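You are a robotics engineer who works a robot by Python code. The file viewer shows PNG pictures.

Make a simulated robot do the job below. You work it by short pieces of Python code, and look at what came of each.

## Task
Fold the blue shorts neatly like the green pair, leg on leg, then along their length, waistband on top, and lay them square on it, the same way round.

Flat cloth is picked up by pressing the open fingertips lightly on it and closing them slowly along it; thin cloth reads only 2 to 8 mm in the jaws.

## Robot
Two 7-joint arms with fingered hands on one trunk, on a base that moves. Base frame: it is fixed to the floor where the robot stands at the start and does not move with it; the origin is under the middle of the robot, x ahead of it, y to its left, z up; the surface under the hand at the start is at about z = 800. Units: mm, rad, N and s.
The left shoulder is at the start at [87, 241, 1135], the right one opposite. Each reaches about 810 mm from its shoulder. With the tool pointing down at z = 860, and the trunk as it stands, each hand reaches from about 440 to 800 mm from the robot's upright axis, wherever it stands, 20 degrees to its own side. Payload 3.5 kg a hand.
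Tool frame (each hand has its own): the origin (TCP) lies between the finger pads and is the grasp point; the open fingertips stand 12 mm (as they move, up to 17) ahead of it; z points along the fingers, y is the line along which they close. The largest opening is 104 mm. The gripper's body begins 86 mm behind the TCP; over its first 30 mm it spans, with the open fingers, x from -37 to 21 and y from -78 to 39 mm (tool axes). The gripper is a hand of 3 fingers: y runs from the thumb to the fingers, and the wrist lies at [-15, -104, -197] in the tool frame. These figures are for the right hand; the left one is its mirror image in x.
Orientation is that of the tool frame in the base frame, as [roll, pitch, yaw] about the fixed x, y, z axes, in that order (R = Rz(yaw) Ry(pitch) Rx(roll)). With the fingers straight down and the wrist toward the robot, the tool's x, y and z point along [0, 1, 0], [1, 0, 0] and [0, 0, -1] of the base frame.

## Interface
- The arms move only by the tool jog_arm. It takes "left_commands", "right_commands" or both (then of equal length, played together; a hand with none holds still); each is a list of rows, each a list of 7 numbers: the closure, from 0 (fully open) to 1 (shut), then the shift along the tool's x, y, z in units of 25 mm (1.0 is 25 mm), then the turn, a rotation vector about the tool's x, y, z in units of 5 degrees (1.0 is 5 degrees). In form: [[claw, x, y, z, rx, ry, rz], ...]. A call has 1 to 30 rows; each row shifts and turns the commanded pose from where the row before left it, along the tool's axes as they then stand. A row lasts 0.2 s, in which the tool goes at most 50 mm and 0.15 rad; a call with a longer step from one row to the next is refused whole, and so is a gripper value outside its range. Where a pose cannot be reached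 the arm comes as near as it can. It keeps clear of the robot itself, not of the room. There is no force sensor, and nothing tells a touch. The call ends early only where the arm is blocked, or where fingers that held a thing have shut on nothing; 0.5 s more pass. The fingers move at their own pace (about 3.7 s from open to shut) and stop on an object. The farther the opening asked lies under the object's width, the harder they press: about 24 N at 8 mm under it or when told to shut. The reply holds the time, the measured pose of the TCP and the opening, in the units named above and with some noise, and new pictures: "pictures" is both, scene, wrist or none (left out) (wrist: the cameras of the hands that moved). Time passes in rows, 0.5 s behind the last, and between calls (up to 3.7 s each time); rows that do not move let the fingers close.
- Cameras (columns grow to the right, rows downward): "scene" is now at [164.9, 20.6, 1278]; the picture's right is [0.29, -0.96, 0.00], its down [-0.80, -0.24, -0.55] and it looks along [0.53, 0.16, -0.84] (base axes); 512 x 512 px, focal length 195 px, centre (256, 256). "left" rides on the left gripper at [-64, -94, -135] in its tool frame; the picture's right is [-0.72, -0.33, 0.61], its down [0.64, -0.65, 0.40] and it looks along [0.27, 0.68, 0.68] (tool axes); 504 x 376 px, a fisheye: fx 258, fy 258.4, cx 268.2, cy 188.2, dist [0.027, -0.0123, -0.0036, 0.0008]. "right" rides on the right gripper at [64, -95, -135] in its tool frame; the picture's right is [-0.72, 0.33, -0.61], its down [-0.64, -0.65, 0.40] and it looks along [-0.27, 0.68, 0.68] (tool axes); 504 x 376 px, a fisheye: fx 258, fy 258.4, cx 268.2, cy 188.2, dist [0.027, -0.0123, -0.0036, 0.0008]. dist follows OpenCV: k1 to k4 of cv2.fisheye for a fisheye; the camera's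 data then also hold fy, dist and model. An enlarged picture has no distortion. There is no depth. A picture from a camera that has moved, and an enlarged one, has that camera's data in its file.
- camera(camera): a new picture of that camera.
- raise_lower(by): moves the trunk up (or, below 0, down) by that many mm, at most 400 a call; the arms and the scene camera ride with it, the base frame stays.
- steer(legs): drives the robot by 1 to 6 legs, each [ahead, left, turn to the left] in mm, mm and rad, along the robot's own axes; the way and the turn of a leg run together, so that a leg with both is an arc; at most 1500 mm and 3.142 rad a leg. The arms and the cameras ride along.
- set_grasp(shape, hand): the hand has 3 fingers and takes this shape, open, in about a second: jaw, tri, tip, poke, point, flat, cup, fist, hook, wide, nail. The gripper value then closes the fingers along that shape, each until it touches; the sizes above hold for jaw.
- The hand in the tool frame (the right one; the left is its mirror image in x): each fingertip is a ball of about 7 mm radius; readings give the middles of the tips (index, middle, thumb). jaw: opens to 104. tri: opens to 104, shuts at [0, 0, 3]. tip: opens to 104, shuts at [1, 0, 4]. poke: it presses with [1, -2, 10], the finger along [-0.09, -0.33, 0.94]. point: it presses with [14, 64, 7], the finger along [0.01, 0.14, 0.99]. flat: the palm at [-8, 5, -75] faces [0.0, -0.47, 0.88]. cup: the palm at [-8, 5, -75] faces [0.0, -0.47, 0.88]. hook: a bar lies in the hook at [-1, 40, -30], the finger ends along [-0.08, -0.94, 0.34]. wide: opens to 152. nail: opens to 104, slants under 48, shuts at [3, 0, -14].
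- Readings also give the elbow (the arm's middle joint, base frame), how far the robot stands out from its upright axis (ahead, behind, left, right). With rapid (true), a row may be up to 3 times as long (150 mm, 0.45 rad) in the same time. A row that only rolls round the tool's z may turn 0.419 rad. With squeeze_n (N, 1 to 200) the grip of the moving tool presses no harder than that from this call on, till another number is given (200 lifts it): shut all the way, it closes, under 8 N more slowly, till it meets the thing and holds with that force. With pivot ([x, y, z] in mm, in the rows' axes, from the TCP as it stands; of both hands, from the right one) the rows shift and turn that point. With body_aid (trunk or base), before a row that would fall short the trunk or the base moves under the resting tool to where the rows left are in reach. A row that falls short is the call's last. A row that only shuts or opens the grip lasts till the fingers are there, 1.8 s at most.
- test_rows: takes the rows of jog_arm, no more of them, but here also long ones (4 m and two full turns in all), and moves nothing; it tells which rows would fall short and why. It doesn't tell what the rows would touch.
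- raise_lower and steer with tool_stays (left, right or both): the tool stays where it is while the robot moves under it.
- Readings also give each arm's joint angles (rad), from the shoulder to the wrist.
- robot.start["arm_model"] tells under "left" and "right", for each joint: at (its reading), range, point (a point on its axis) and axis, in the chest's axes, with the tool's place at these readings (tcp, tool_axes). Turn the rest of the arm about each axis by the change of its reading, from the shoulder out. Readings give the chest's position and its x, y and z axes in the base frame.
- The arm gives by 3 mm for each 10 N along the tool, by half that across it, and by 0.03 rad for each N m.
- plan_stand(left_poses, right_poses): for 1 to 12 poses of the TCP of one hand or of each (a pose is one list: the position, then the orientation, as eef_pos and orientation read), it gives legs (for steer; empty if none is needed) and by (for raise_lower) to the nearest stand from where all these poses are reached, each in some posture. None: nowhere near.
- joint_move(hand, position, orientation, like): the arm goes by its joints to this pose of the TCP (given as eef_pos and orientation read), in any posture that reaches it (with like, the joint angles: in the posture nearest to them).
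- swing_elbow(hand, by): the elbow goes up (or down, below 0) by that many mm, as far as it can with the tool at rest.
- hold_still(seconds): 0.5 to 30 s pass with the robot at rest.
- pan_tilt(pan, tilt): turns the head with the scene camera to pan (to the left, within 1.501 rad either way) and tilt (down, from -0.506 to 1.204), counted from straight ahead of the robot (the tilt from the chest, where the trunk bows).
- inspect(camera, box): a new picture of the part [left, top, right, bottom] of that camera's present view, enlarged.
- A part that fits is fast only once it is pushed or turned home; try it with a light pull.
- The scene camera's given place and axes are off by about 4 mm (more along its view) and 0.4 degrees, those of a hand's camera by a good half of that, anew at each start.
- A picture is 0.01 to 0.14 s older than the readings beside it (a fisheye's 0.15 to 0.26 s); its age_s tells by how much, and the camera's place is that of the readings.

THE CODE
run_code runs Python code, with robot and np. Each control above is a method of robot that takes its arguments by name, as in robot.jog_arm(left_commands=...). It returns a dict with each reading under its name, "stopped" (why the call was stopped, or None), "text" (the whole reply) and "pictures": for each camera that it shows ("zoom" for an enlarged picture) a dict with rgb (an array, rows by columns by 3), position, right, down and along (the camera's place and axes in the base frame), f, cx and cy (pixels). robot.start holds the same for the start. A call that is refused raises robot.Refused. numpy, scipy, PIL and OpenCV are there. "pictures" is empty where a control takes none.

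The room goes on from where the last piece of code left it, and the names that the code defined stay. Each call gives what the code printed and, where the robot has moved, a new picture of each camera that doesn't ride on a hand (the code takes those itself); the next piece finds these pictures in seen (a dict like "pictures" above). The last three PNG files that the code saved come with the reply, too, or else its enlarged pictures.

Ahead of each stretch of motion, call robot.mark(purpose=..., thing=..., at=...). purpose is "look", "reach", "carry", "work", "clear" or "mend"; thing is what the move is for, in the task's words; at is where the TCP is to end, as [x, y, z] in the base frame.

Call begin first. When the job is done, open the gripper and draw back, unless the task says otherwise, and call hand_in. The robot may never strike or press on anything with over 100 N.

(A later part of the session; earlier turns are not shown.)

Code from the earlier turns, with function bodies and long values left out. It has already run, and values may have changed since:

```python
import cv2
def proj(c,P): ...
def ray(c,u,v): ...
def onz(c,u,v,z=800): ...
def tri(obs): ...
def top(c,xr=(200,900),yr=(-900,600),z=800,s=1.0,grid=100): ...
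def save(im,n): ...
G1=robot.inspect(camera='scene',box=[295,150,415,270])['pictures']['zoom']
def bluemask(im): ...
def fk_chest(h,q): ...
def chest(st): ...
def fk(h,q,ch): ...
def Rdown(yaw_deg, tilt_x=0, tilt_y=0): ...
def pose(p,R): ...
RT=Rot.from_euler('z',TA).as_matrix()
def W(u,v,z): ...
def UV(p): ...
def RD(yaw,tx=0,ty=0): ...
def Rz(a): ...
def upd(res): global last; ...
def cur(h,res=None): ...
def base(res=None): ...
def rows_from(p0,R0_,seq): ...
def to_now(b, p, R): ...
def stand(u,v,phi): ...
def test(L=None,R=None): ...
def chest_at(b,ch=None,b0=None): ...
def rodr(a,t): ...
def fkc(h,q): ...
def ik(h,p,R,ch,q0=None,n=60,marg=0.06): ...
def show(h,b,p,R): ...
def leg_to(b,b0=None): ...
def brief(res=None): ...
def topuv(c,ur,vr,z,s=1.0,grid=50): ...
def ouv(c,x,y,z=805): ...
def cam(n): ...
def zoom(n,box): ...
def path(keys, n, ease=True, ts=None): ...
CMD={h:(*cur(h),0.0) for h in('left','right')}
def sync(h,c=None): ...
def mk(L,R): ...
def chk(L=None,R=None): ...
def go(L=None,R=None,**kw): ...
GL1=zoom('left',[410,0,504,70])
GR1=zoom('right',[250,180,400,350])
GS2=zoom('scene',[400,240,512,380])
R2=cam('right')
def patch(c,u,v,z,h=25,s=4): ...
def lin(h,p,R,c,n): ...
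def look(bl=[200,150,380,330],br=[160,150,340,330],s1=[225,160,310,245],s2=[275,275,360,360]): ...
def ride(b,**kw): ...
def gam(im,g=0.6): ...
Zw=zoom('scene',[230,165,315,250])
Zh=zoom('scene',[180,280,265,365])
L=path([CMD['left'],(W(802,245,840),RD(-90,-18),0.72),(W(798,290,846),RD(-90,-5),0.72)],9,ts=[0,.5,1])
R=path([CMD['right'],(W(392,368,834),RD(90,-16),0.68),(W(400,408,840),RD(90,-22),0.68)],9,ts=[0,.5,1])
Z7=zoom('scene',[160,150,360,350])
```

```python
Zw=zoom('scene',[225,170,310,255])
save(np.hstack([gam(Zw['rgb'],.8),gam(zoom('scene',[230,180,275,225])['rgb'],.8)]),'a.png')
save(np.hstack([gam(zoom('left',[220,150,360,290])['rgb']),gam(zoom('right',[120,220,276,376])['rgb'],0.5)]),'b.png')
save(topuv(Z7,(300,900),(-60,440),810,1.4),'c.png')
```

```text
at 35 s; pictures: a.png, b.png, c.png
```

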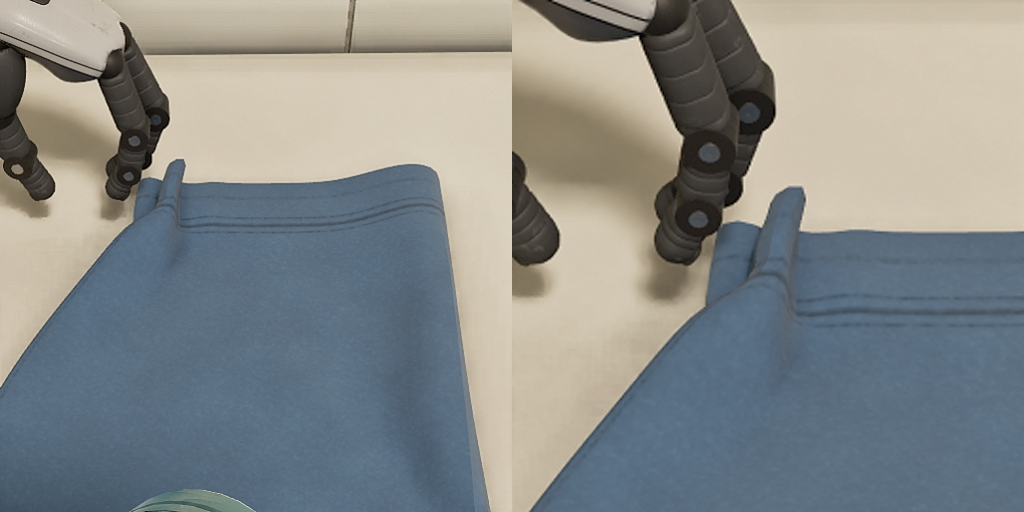

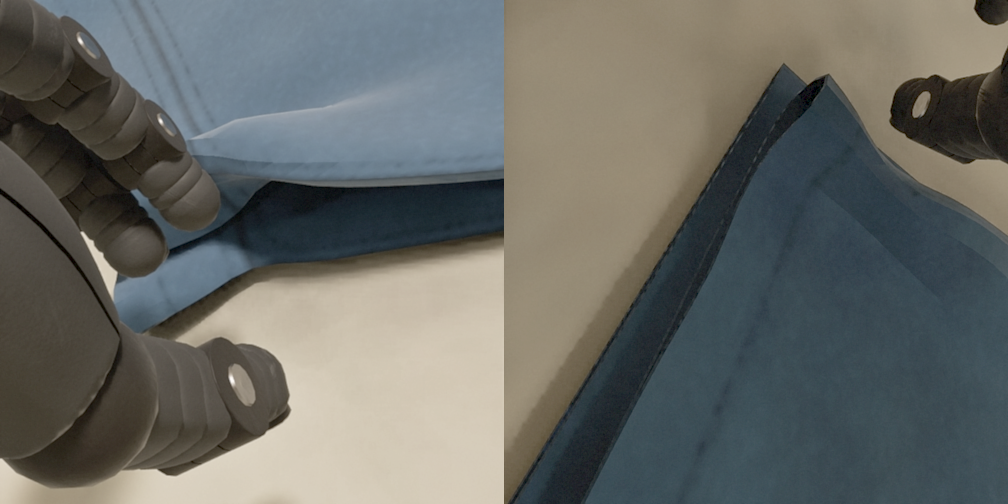

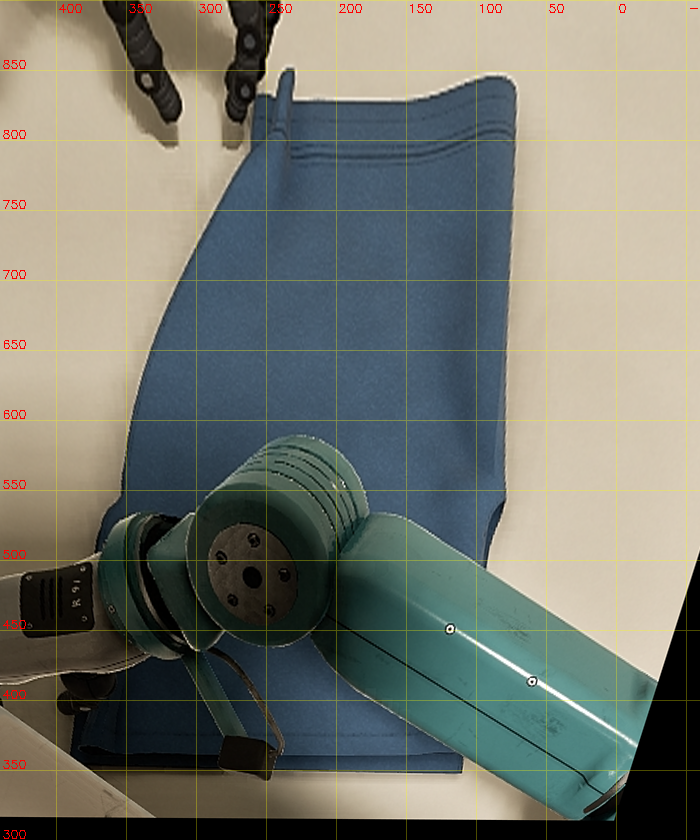

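```python
save(np.hstack([cv2.resize(x['rgb'],(640,640)) for x in (GL1,GR1)]),'a.png')
for z in (815,830):
    save(np.hstack([topuv(c,(250,650),(-880,-500),z,1.2,50) for c in (G1,GR1,GS2)]),'b.png' if z==815 else 'c.png')
print(GL1['rgb'].shape,GR1['rgb'].shape,GS2['rgb'].shape)
```

```text
(504, 504, 3) (504, 504, 3) (512, 512, 3)
at 35 s; pictures: a.png, b.png, c.png
```

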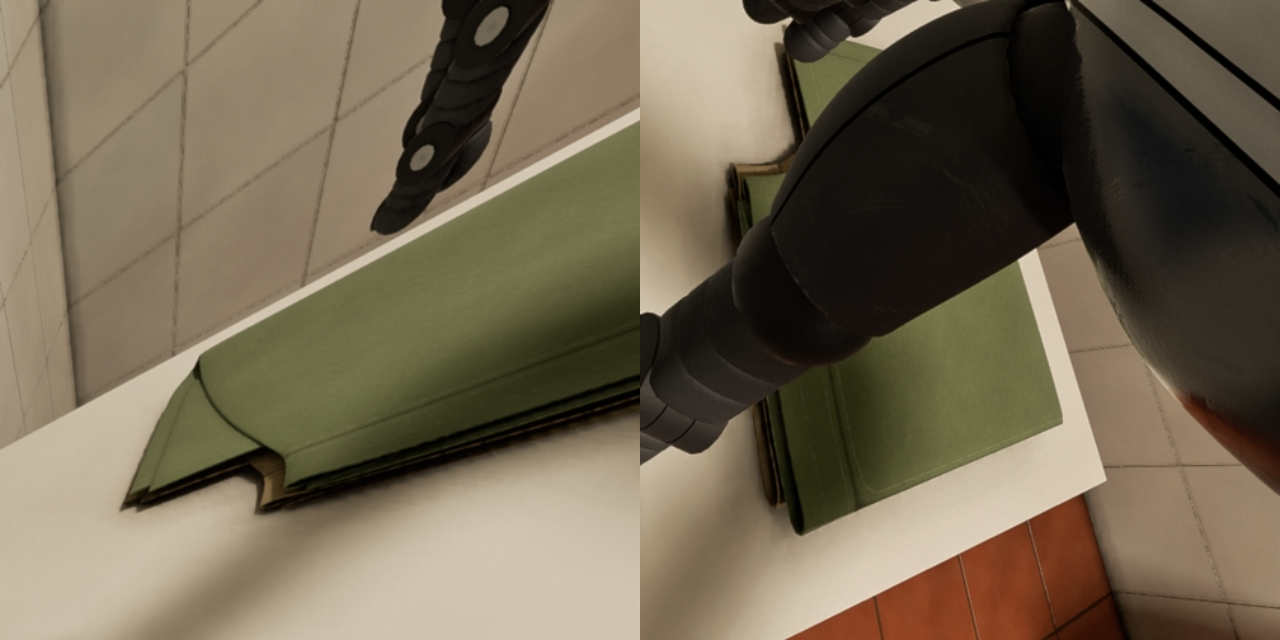

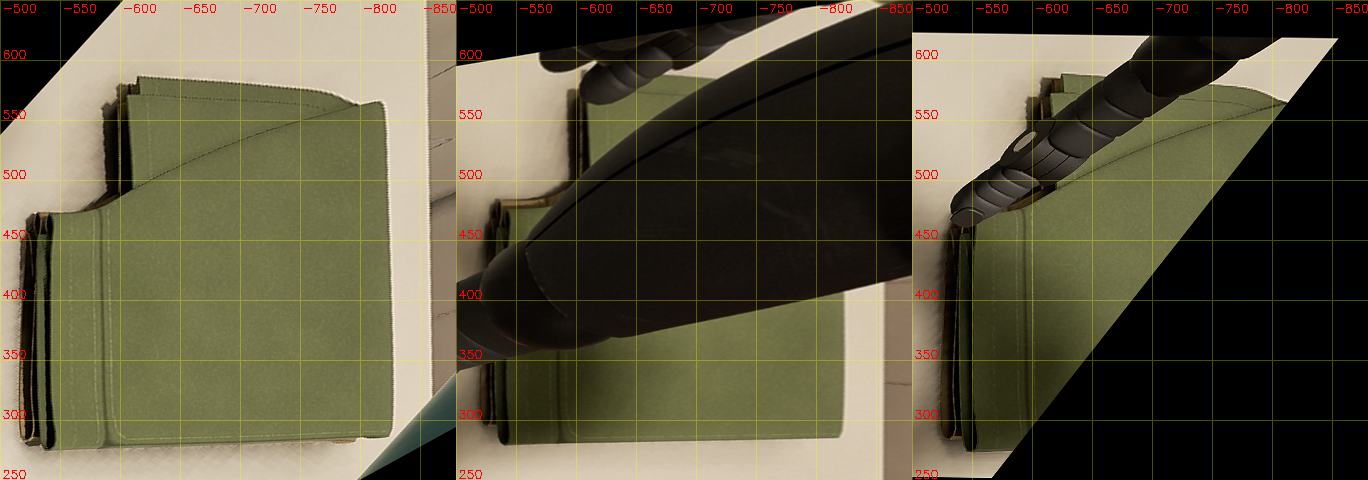

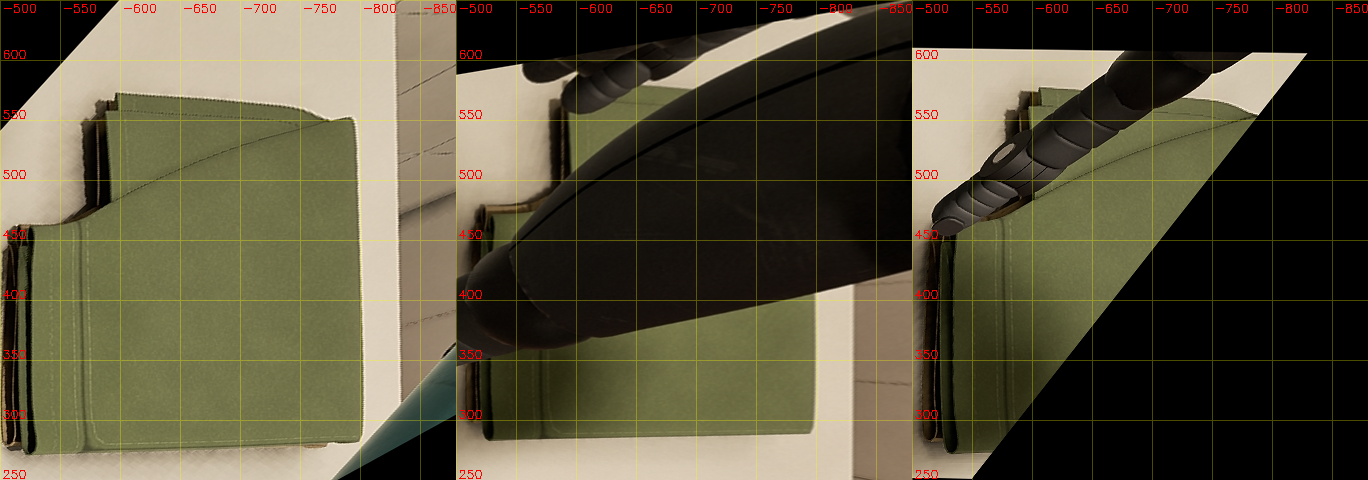

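```python
def overlay(c,b,im=None,sc=2):
    im=cv2.resize(gam(c['rgb'],.6),None,fx=sc,fy=sc,interpolation=cv2.INTER_CUBIC)
    for z,col in ((800,(255,0,0)),(850,(255,255,0)),(900,(0,255,0)),(1000,(0,255,255))):
        for rad in (100,150):
            a=np.linspace(0,2*np.pi,120);P=np.c_[b[0]+rad*np.cos(a),b[1]+rad*np.sin(a),np.full(120,z)]
            uv=proj(c,P)*sc
            for q in uv: cv2.circle(im,(int(q[0]),int(q[1])),1 if rad==100 else 2,col,-1)
    return im
save(overlay(R2,stand(81,9.1,-36.4)),'a.png')
R7=cam('right');save(overlay(R7,base()),'b.png')
for u in (80,100,120):
    b=stand(u,165,0)
    for yaw,ty in ((12,10),(8,14),(20,5)):
        print(u,yaw,ty,show('left',b,W(815,225,812),RD(-yaw,-3,-ty)),show('right',b,W(815,108,812),RD(yaw,-3,ty)))
print((RT.T@RD(12,-3,10)).round(2))
print(robot.plan_stand(left_poses=[pose(W(815,225,812),RD(-12,0,-10))],right_poses=[pose(W(815,108,812),RD(12,0,10))])['text'])
```

```text
80 12 10 e  0 m0.47 q4 0.6 e  0 m0.46 q4 0.6
80 8 14 e  0 m0.50 q4 0.7 e  0 m0.49 q4 0.6
80 20 5 e  0 m0.44 q4 0.5 e  0 m0.41 q4 0.5
100 12 10 e  0 m0.58 q4 0.9 e  0 m0.58 q4 0.8
100 8 14 e  0 m0.60 q4 0.9 e  0 m0.60 q4 0.9
100 20 5 e  0 m0.55 q4 0.8 e  0 m0.55 q4 0.8
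120 12 10 e  0 m0.65 q4 1.0 e  0 m0.66 q4 1.0
120 8 14 e  0 m0.67 q4 1.1 e  0 m0.68 q4 1.0
120 20 5 e  0 m0.63 q4 1.0 e  0 m0.64 q4 1.0
[[-0.21  0.98  0.01]
 [ 0.96  0.21  0.18]
 [ 0.17  0.05 -0.98]]
legs: [[150.0, -75.0, 0.0], [0.0, 0.0, 0.524]]
by: 0.0
at 35 s; pictures: scene, a.png, b.png
```

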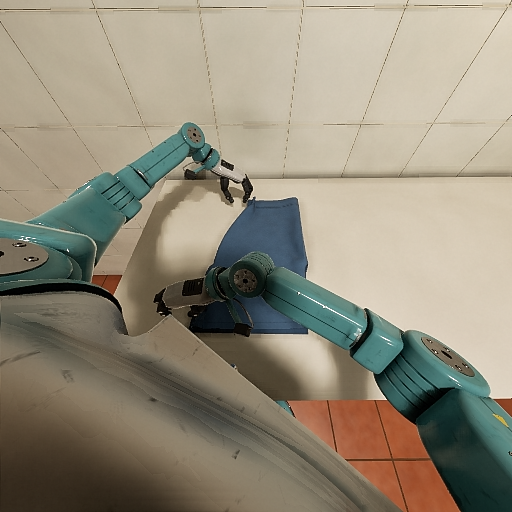

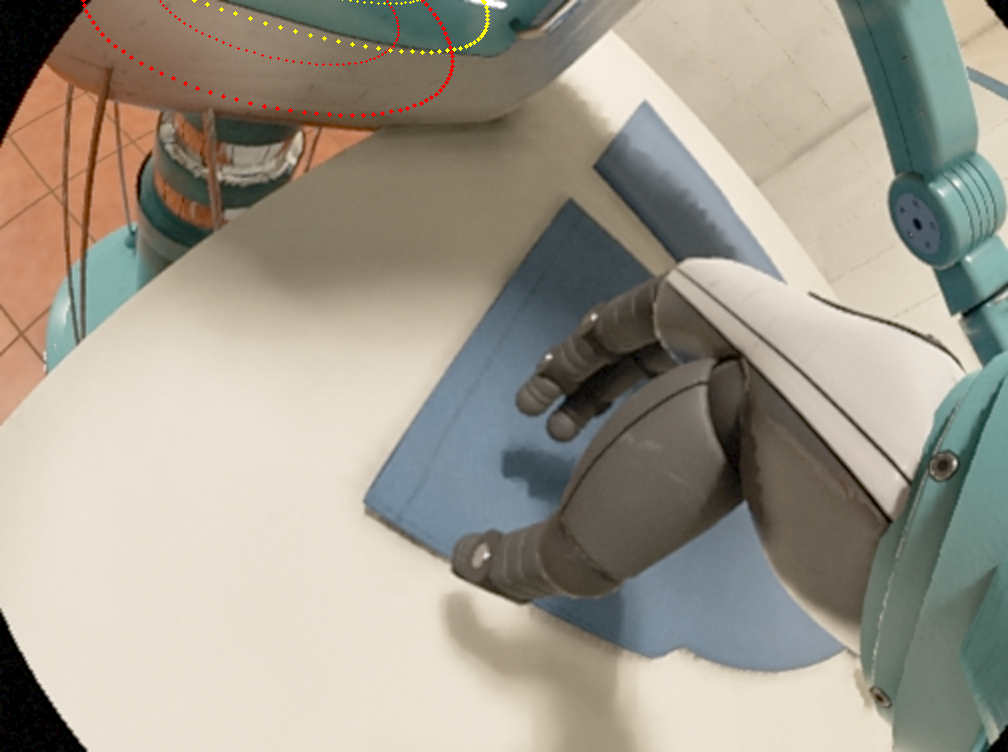

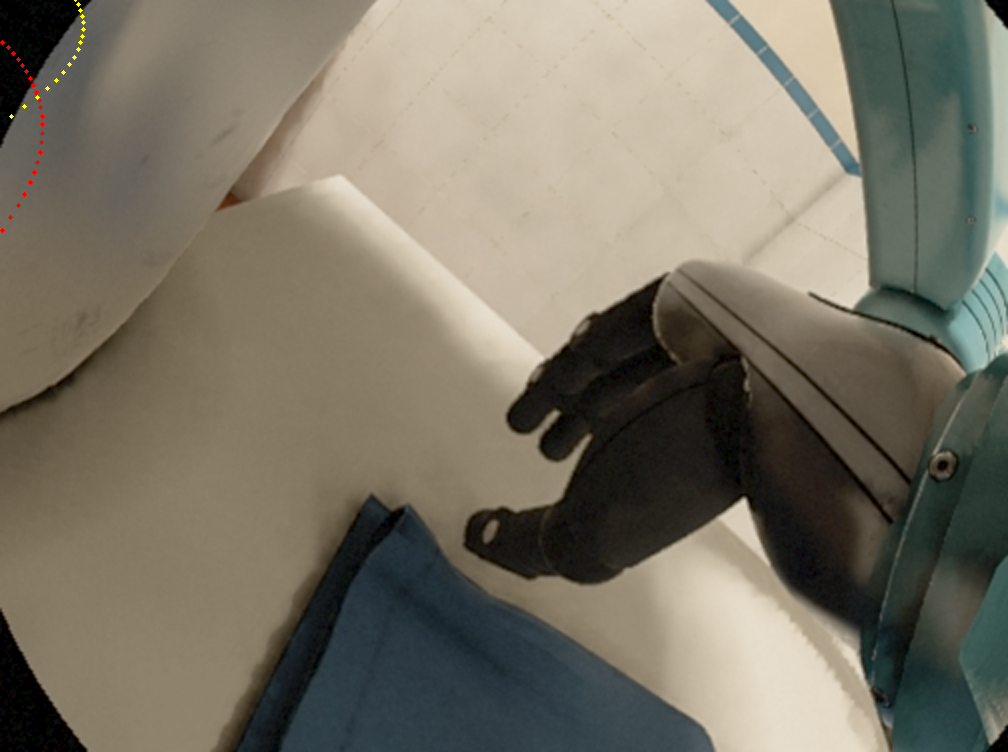

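```python
robot.mark(purpose='reach',thing='waistband of the blue shorts',at=[float(x) for x in W(805,105,812)])
L=path([CMD['left'],(W(798,285,885),RD(-75),0.65),(W(790,250,910),RD(-28,0,-6),0.5)],18,ts=[0,.3,1])
R=path([CMD['right'],(W(430,370,885),RD(85,-15),0.65),(W(540,220,925),RD(55,-5,3),0.55),(W(650,95,930),RD(25,0,8),0.5)],18,ts=[0,.25,.62,1])
chk(L,R)
b2=stand(100,160,0)
print(' | '.join(x[:260] for x in test([to_now(b2,*L[-1][:2]),to_now(b2,W(810,215,900),RD(-14,3,-12)),to_now(b2,W(808,215,812),RD(-14,3,-12))],[to_now(b2,W(650,95,930),RD(25,0,8)),to_now(b2,W(810,105,900),RD(14,3,12)),to_now(b2,W(808,105,812),RD(14,3,12))])['text'].split('\n') if 'fingertips' not in x))
```

```text
left_commands 18 max step 7.7 deg 4.8
right_commands 18 max step 41.6 deg 6.0
every row is in reach
every row is in reach
at 35 s; pictures: scene
```

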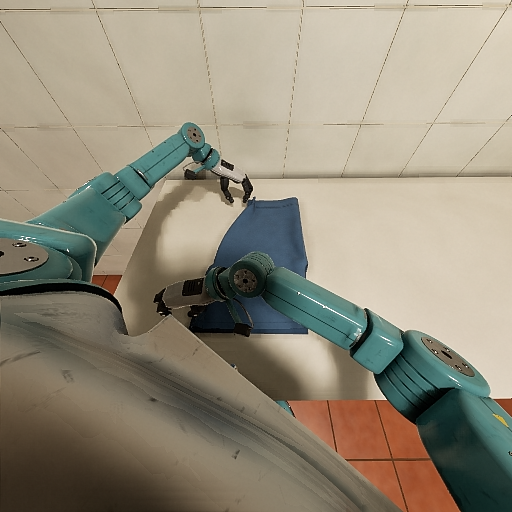

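```python
r=go(L,R)
if r['stopped'] is None:
    r=ride(b2,tool_stays='both')
    r=upd(robot.pan_tilt(pan=0.0,tilt=0.95))
    Z8=zoom('scene',[150,160,350,360]);save(gam(Z8['rgb'],.8),'a.png')
    L8=cam('left');R8=cam('right')
    save(cv2.resize(np.hstack([L8['rgb'],R8['rgb']]),None,fx=1.4,fy=1.4,interpolation=cv2.INTER_CUBIC),'b.png')
    save(topuv(Z8,(300,900),(-60,440),810,1.4),'c.png')
```

```text
t 39.5 stopped None base uv [ 77.8 290.6] -36.0 chest [116.8, 259.3, 1140.2] [0.8354, -0.5171, -0.1863]
  left uvz [789.7 250.1 910.1] y [ 0.882 -0.472  0.004] z [-0.044 -0.091 -0.995] w 50.9 tips [[-6.4, 33.5, 3.2], [11.2, 32.8, 3.9], [0.5, -32.4, 2.5]] q [1.04, 1.035, -0.681, 1.658, 0.97, -1.23, 0.602]
  right uvz [649.6  95.1 929.8] y [ 0.906  0.424 -0.002] z [-0.061  0.127 -0.99 ] w 49.8 tips [[5.6, 31.9, 3.8], [-11.9, 31.6, 3.5], [0.4, -32.4, 2.2]] q [1.681, -0.237, -1.445, 0.703, 1.642, -0.986, -0.152]
  err left [-0.3  0.1  0.1] [ 0.1 -0.3 -0.2]
  err right [-0.4  0.1 -0.2] [0.  0.1 0.1]
["left joints allow a turn about the tool's z of: [1.571, -2.269]", "right joints allow a turn about the tool's z of: [1.047, -0.175]"]
t 45.1 stopped None base uv [104.2 162.1] 0.2 chest [158.4, 171.9, 1139.0] [0.9796, 0.0733, -0.1873]
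  left uvz [789.4 251.4 909.7] y [ 0.885 -0.465 -0.002] z [-0.049 -0.09  -0.995] w 50.9 tips [[-6.4, 33.5, 3.2], [11.2, 32.8, 3.9], [0.5, -32.4, 2.5]] q [1.386, 0.269, -0.89, 1.063, 0.983, -1.201, 0.126]
  right uvz [649.1  96.8 929.7] y [0.905 0.426 0.002] z [-0.057  0.125 -0.99 ] w 49.8 tips [[5.6, 31.9, 3.8], [-11.9, 31.6, 3.5], [0.4, -32.4, 2.2]] q [1.789, 0.639, -1.649, 1.859, 1.147, -0.981, 0.972]
at 47 s; pictures: scene, a.png, b.png, c.png
```

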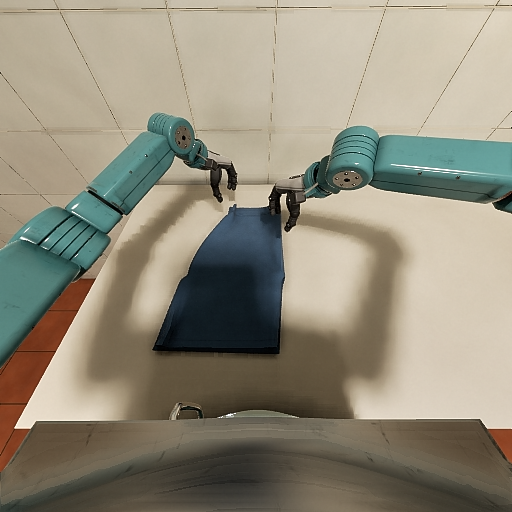

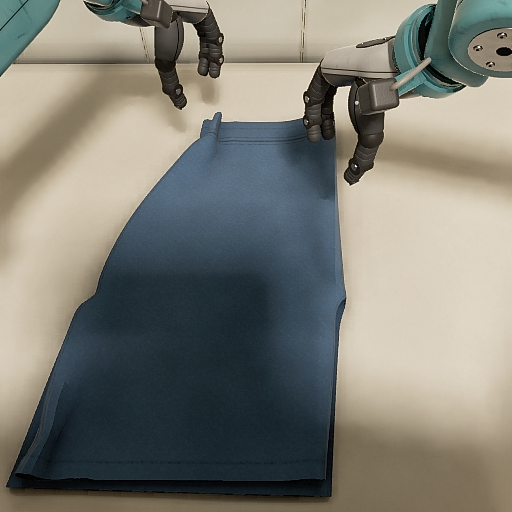

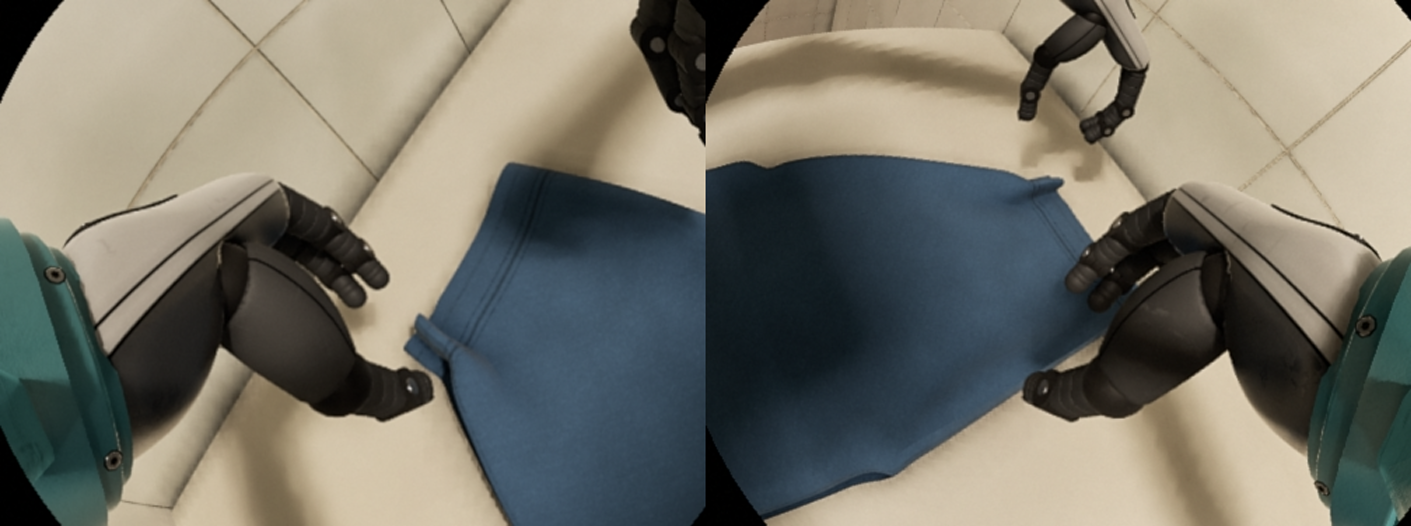

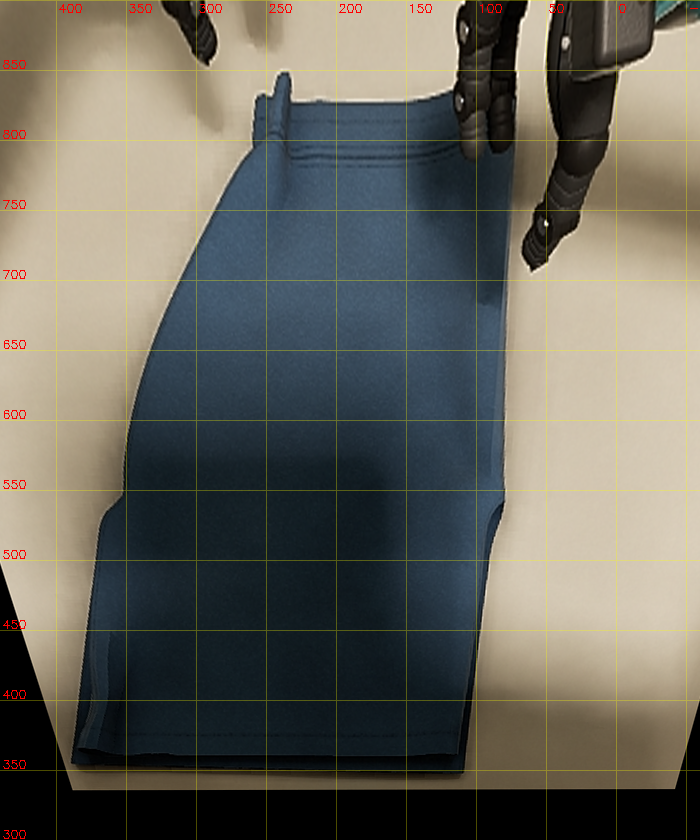

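```python
RL2=RD(-14,3,-12);RR2=RD(14,3,12)
L=path([CMD['left'],(W(805,222,885),RD(-17,2,-11),0.5),(W(810,214,856),RL2,0.5)],11,ts=[0,.65,1])
R=path([CMD['right'],(W(775,102,895),RD(17,2,11),0.5),(W(810,106,856),RR2,0.5)],11,ts=[0,.65,1])
chk(L,R)
r=go(L,R)
L9=cam('left');R9=cam('right')
save(cv2.resize(np.hstack([L9['rgb'],R9['rgb']]),None,fx=1.4,fy=1.4,interpolation=cv2.INTER_CUBIC),'a.png')
save(np.vstack([np.hstack([topuv(c,(740,880),(50,290),z,2.8,20) for c in (L9,R9)]) for z in (805,815)]),'b.png')
save(zoom('scene',[210,150,310,250])['rgb'],'c.png')
```

```text
left_commands 11 max step 8.4 deg 2.1
right_commands 11 max step 22.3 deg 1.6
every row is in reach
t 49.2 stopped None base uv [104.1 162. ] 0.2 chest [158.4, 172.1, 1139.1] [0.9796, 0.0733, -0.1872]
  left uvz [809.7 214.  855.8] y [ 0.968 -0.245 -0.052] z [-0.1   -0.187 -0.977] w 50.9 tips [[-6.4, 33.5, 3.2], [11.2, 32.8, 3.9], [0.5, -32.4, 2.5]] q [1.372, 0.089, -0.895, 0.77, 0.869, -1.061, 0.321]
  right uvz [809.8 106.1 856.1] y [ 0.968  0.245 -0.052] z [-0.101  0.191 -0.976] w 49.8 tips [[5.6, 31.9, 3.8], [-11.9, 31.6, 3.5], [0.4, -32.4, 2.2]] q [1.6, 0.176, -1.557, 0.775, 1.419, -0.826, 0.456]
  err left [-0.3 -0.  -0.2] [ 0.1 -0.  -0.2]
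  err right [-0.2  0.1  0.1] [0.1 0.  0.2]
["left joints allow a turn about the tool's z of: [0.349, -0.698]", "right joints allow a turn about the tool's z of: [0.698, -0.349]"]
at 49 s; pictures: scene, a.png, b.png, c.png
```

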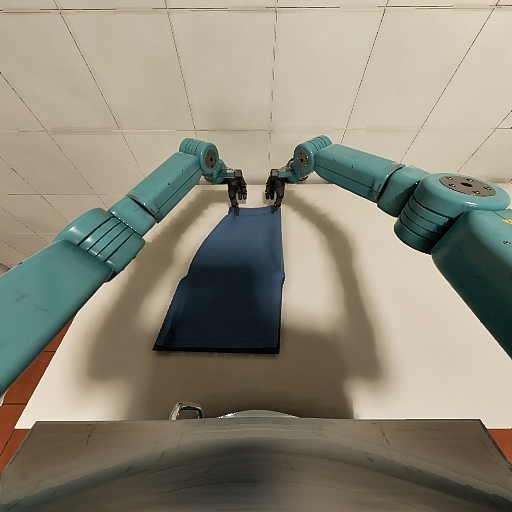

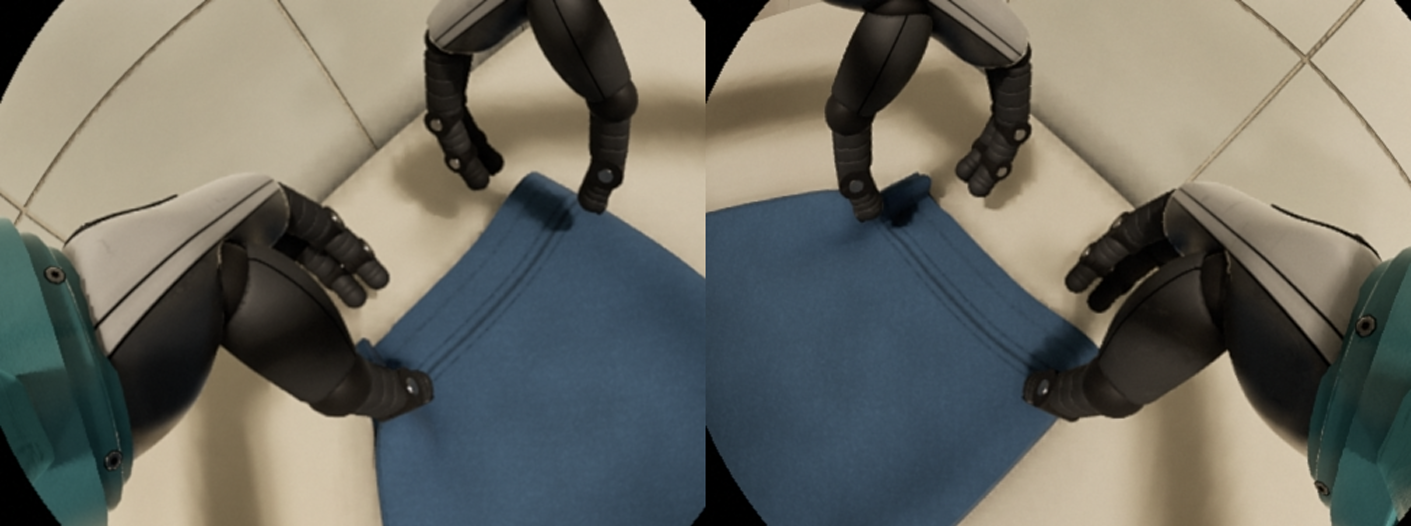

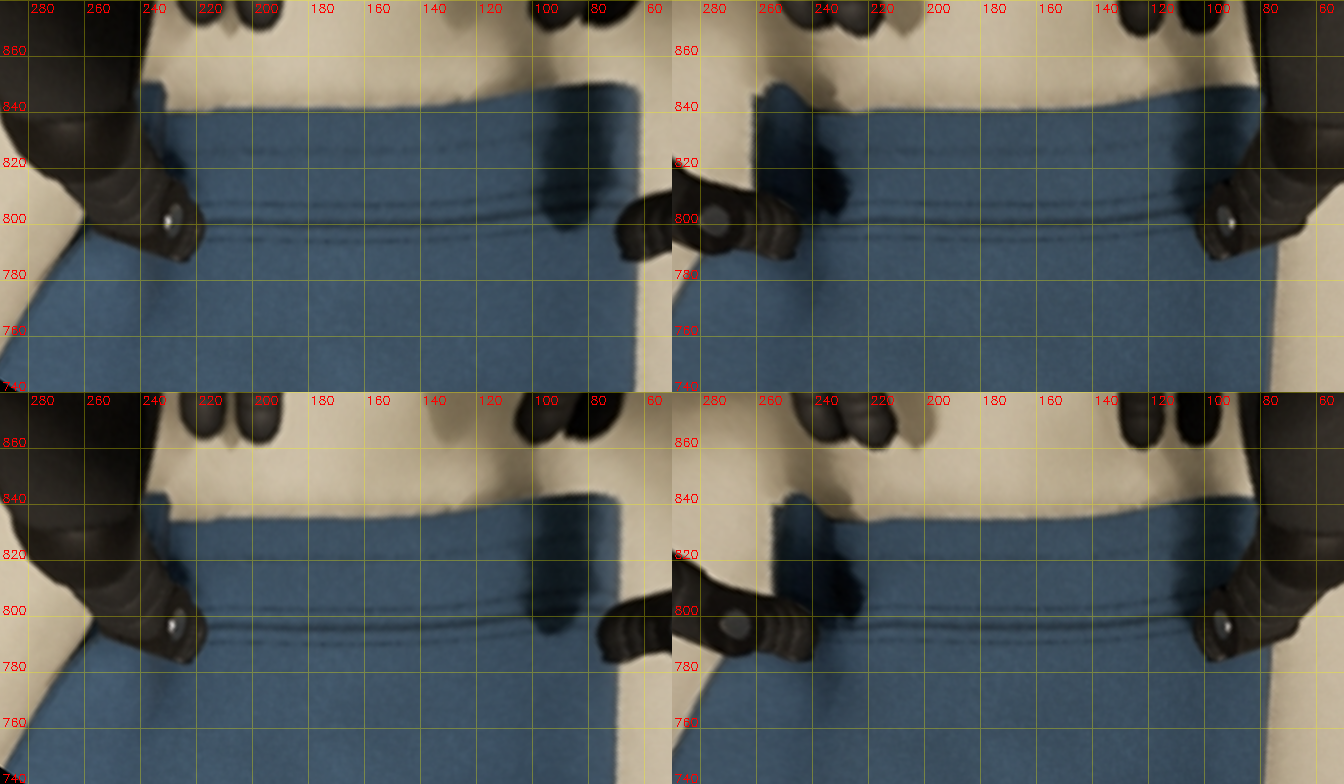

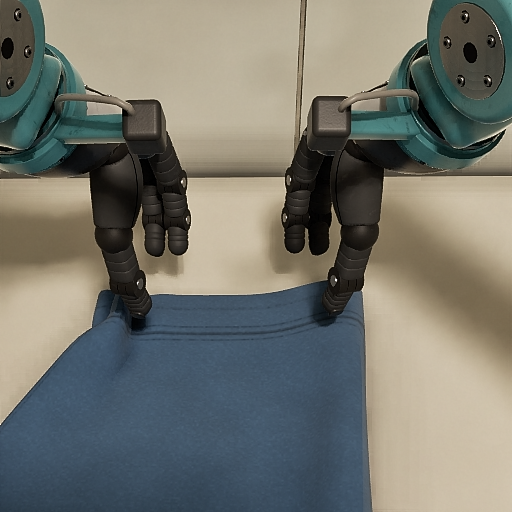

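```python
RL2=RD(-10,1,-7);RR2=RD(10,1,7)
L=path([CMD['left'],(W(815,215,832),RL2,0.5),(W(815,215,811.5),RL2,0.5)],8)
R=path([CMD['right'],(W(815,106,832),RR2,0.5),(W(815,106,811.5),RR2,0.5)],8)
chk(L,R)
t=robot.test_rows(**mk(L,R))['text']
if 'every row is in reach' in t:
    r=go(L,R)
    save(np.hstack([zoom('left',[200,60,460,320])['rgb'],zoom('right',[80,60,340,320])['rgb']]),'a.png')
    save(zoom('scene',[215,160,300,245])['rgb'],'c.png')
```

```text
left_commands 8 max step 7.0 deg 1.9
right_commands 8 max step 7.0 deg 1.9
every row is in reach
t 51.1 stopped None base uv [104.1 162. ] 0.2 chest [157.6, 172.1, 1139.3] [0.9797, 0.0734, -0.1863]
  left uvz [815.2 214.9 815. ] y [ 0.984 -0.175 -0.017] z [-0.039 -0.121 -0.992] w 51.5 tips [[-6.4, 33.5, 3.2], [11.2, 32.8, 3.9], [0.5, -32.9, 2.5]] q [1.325, 0.049, -0.955, 0.723, 0.723, -0.963, 0.429]
  right uvz [814.9 106.2 814.8] y [ 0.984  0.179 -0.015] z [-0.038  0.121 -0.992] w 50.4 tips [[5.6, 31.9, 3.8], [-11.9, 31.6, 3.5], [0.4, -32.4, 2.2]] q [1.55, 0.12, -1.635, 0.731, 1.251, -0.752, 0.618]
  err left [ 0.2 -0.1  3.5] [-0.2  0.  -0.1]
  err right [-0.1  0.2  3.3] [ 0.2 -0.1  0.3]
["left joints allow a turn about the tool's z of: [0.349, -0.698]", "right joints allow a turn about the tool's z of: [0.524, -0.175]"]
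at 51 s; pictures: scene, a.png, c.png
```

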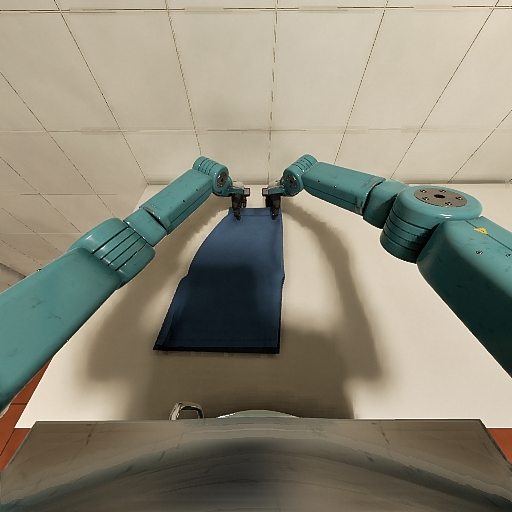

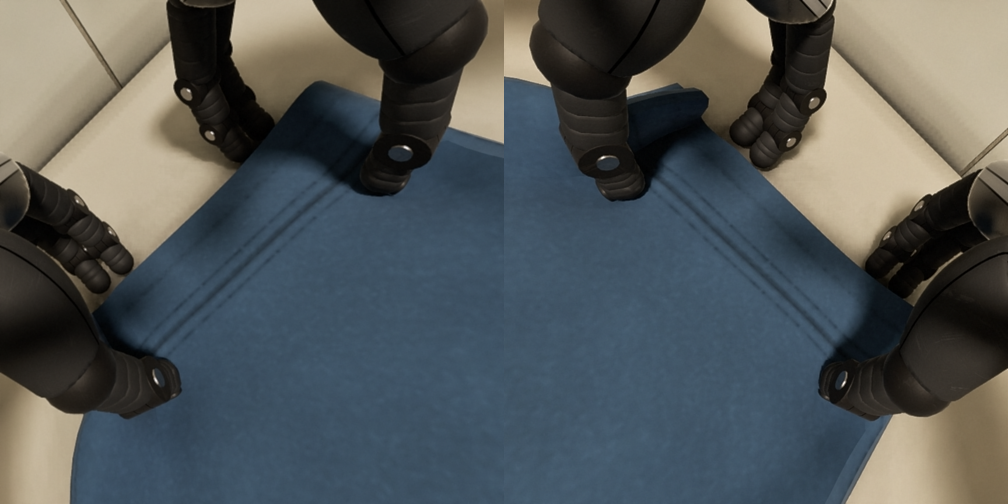

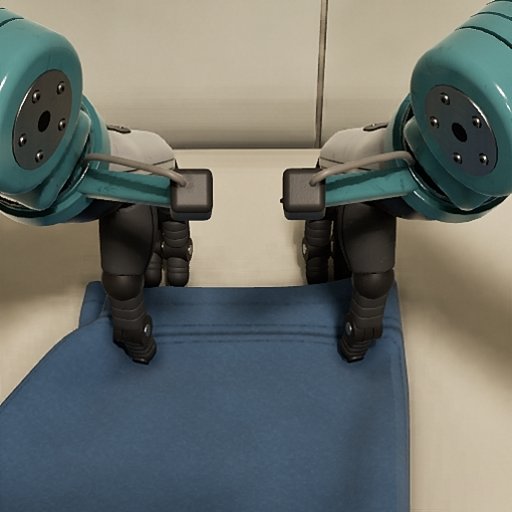

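```python
robot.mark(purpose='reach',thing='pinch the waistband of the blue shorts',at=[float(x) for x in W(792,103,811)])
RL2=RD(-10,-0.8,-7);RR2=RD(10,-0.8,7)
L=[(W(815,215,810.8),RL2,0.5)];R=[(W(815,106,810.8),RR2,0.5)]
L+=path([L[-1],(W(800,217.6,811),RL2,0.78)],7,ease=False,ts=[0,1])
R+=path([R[-1],(W(800,103.4,811),RR2,0.78)],7,ease=False,ts=[0,1])
r=go(L,R)
def look2():
    save(np.hstack([gam(zoom('left',[200,60,460,320])['rgb']),gam(zoom('right',[80,60,340,320])['rgb'])]),'a.png')
    save(np.hstack([gam(zoom('left',[330,70,450,190])['rgb']),gam(zoom('right',[90,70,210,190])['rgb'])]),'b.png')
    save(zoom('scene',[215,160,300,245])['rgb'],'c.png')
look2()
```

```text
t 53.2 stopped None base uv [104.1 162. ] 0.2 chest [157.5, 172.1, 1139.3] [0.9798, 0.0734, -0.1863]
  left uvz [800.5 216.7 815.8] y [ 0.984 -0.177  0.014] z [-0.007 -0.122 -0.992] w 19.8 tips [[-6.7, 17.7, 5.3], [10.6, 19.5, 4.0], [-1.4, -14.9, 2.2]] q [1.258, 0.134, -0.969, 0.937, 0.661, -1.007, 0.532]
  right uvz [800.5 104.1 815.7] y [0.985 0.173 0.021] z [-0.     0.124 -0.992] w 23.4 tips [[6.3, 17.7, 4.9], [-10.6, 18.7, 3.9], [1.8, -17.4, 2.3]] q [1.587, 0.216, -1.733, 0.953, 1.145, -0.723, 0.845]
  err left [ 0.5 -0.9  4.8] [ 0.  -0.  -0.2]
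  err right [0.5 0.7 4.7] [ 0.1 -0.4 -0. ]
["left joints allow a turn about the tool's z of: [0.698, -0.873]", "right joints allow a turn about the tool's z of: [0.873, -0.349]"]
at 54 s; pictures: scene, a.png, b.png, c.png
```

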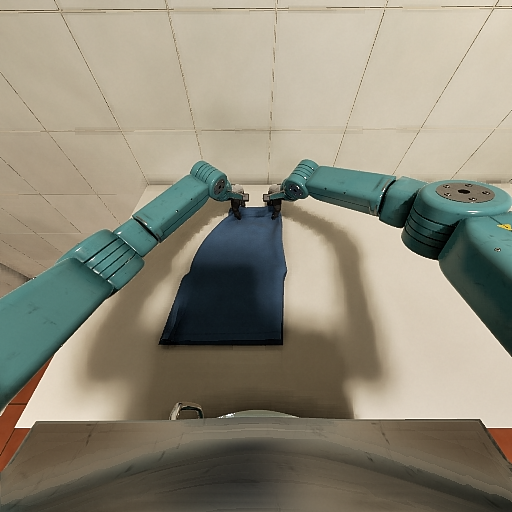

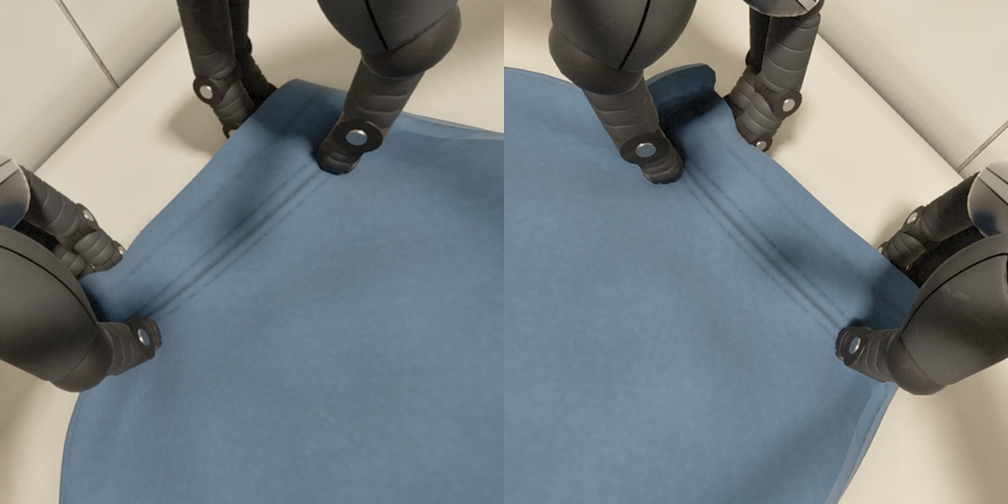

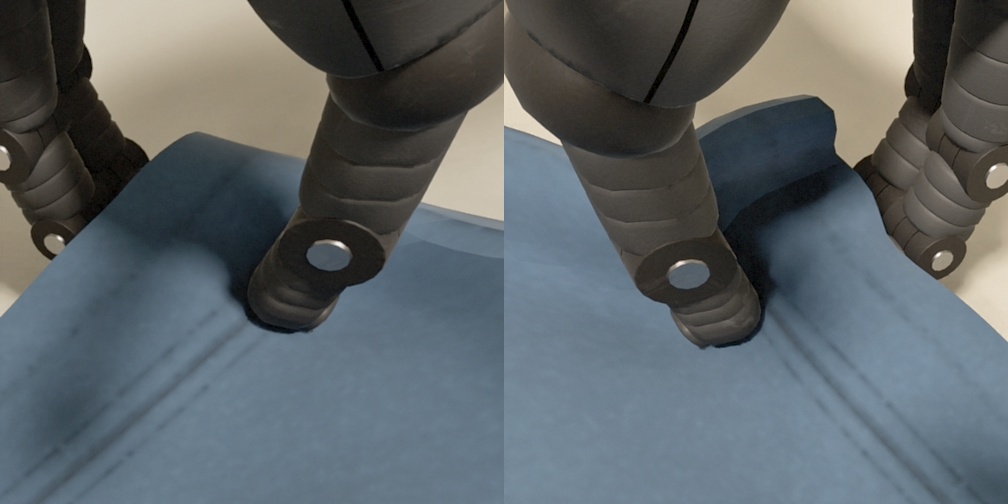

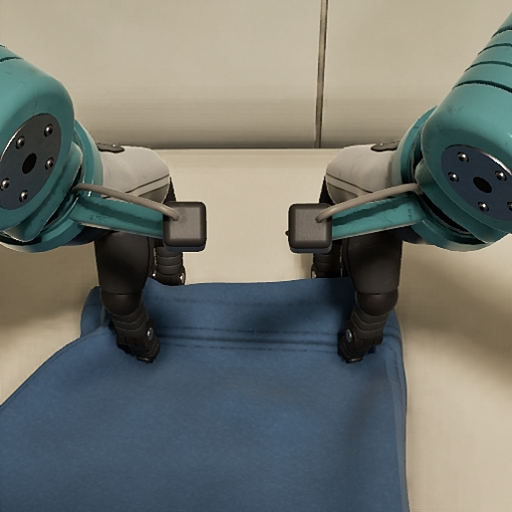

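```python
L=lin('left',W(793,218.5,812.5),RL2,1.0,5); L+=[L[-1]]
R=lin('right',W(793,102.5,812.5),RR2,1.0,5); R+=[R[-1]]
r=go(L,R)
look2()
```

```text
t 55.3 stopped None base uv [104.1 162. ] 0.2 chest [157.7, 172.1, 1139.1] [0.9797, 0.0734, -0.1866]
  left uvz [792.7 217.3 815.6] y [ 0.984 -0.177  0.014] z [-0.008 -0.124 -0.992] w 9.7 tips [[-5.6, 8.8, 3.5], [10.4, 11.2, 3.2], [-0.6, -6.7, 1.0]] q [1.237, 0.161, -0.969, 1.005, 0.648, -1.033, 0.562]
  right uvz [793.3 103.4 816.8] y [0.984 0.175 0.021] z [-0.     0.124 -0.992] w 0.0 tips [[5.8, 5.3, 5.1], [-12.4, 5.1, 4.2], [1.3, -8.7, 3.6]] q [1.592, 0.244, -1.738, 1.019, 1.11, -0.735, 0.894]
  err left [-0.3 -1.2  3.1] [-0.1 -0.  -0.2]
  err right [0.3 0.9 4.3] [ 0.1 -0.4  0.1]
["left joints allow a turn about the tool's z of: [0.698, -0.873]", "right joints allow a turn about the tool's z of: [0.873, -0.349]"]
at 55 s; pictures: scene, a.png, b.png, c.png
```

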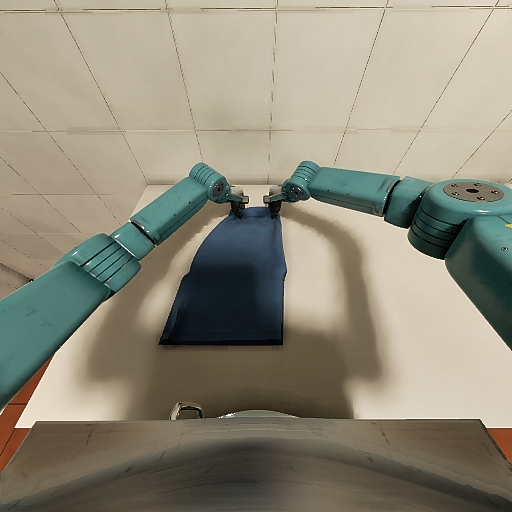

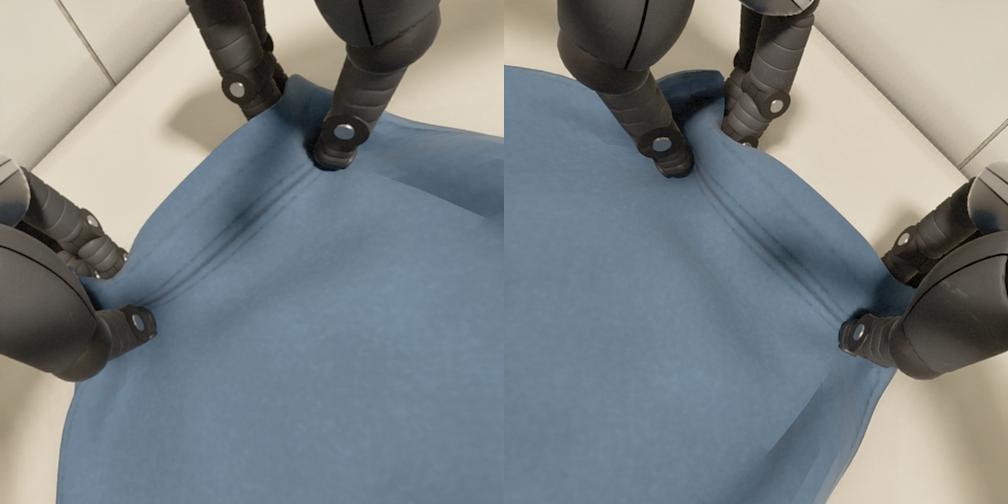

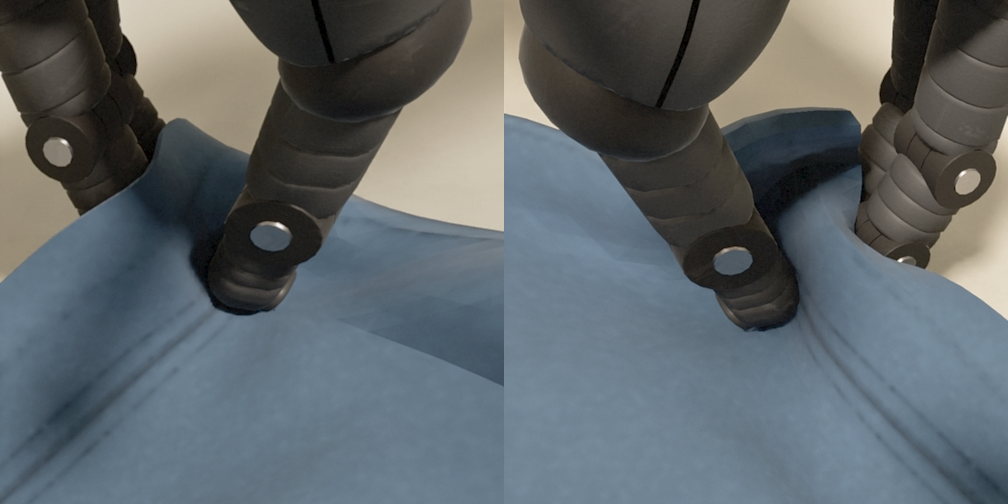

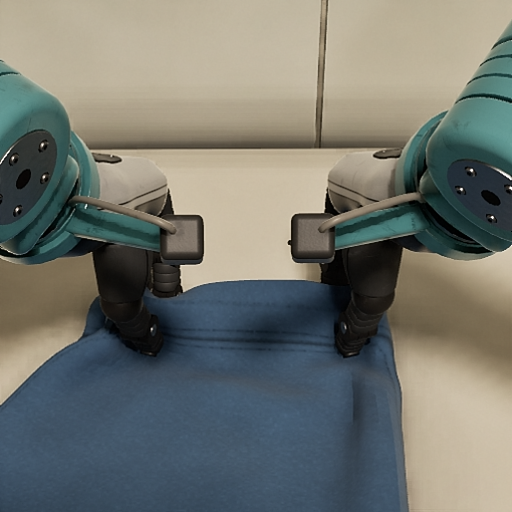

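```python
Z10=zoom('scene',[150,160,350,360])
print('hem',ouv(Z10,*proj(Z10,onz(seen['scene'],160,345,805))).round(),ouv(seen['scene'],283,345).round())
robot.mark(purpose='work',thing='fold the blue shorts along their length, waistband on top',at=[float(x) for x in W(345,120,845)])
L=path([CMD['left'],(W(780,218.5,870),RD(-10,0,-7),1),(W(752,219,930),RD(-10,-3,-7),1),(W(708,220,980),RD(-10,-8,-7),1)],11)
R=path([CMD['right'],(W(780,102.5,870),RD(10,0,7),1),(W(752,103,930),RD(10,-3,7),1),(W(708,104,980),RD(10,-8,7),1)],11)
chk(L,R)
r=go(L,R)
save(cv2.resize(np.hstack([cam('left')['rgb'],cam('right')['rgb']]),None,fx=1.4,fy=1.4,interpolation=cv2.INTER_CUBIC),'a.png')
save(gam(zoom('scene',[140,120,380,360])['rgb'],.8),'b.png')
```

```text
hem [366. 378. 805.] [367.  99. 805.]
left_commands 11 max step 22.5 deg 1.5
right_commands 11 max step 22.5 deg 1.5
every row is in reach
t 58.1 stopped None base uv [104.1 162. ] 0.2 chest [158.8, 172.2, 1138.7] [0.9795, 0.0733, -0.1879]
  left uvz [707.5 221.1 980.1] y [ 0.976 -0.169  0.135] z [ 0.112 -0.14  -0.984] w 3.0 tips [[-8.4, 9.0, 3.9], [10.9, 5.5, 2.7], [-4.0, -5.4, 2.1]] q [1.314, 0.38, -0.899, 1.759, 0.651, -1.511, 0.859]
  right uvz [707.6 103.8 979.9] y [0.976 0.172 0.136] z [ 0.113  0.141 -0.984] w 0.0 tips [[7.2, 4.1, 4.9], [-10.9, 2.8, 4.5], [1.3, -8.7, 3.6]] q [1.897, 0.529, -1.672, 1.756, 0.993, -1.079, 1.272]
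  err left [-0.5  1.1  0.1] [0.2 0.2 0.2]
  err right [-0.4 -0.2 -0.1] [-0.2  0.1 -0. ]
["left joints allow a turn about the tool's z of: [2.094, -2.094]", "right joints allow a turn about the tool's z of: [2.094, -2.094]"]
at 58 s; pictures: scene, a.png, b.png
```

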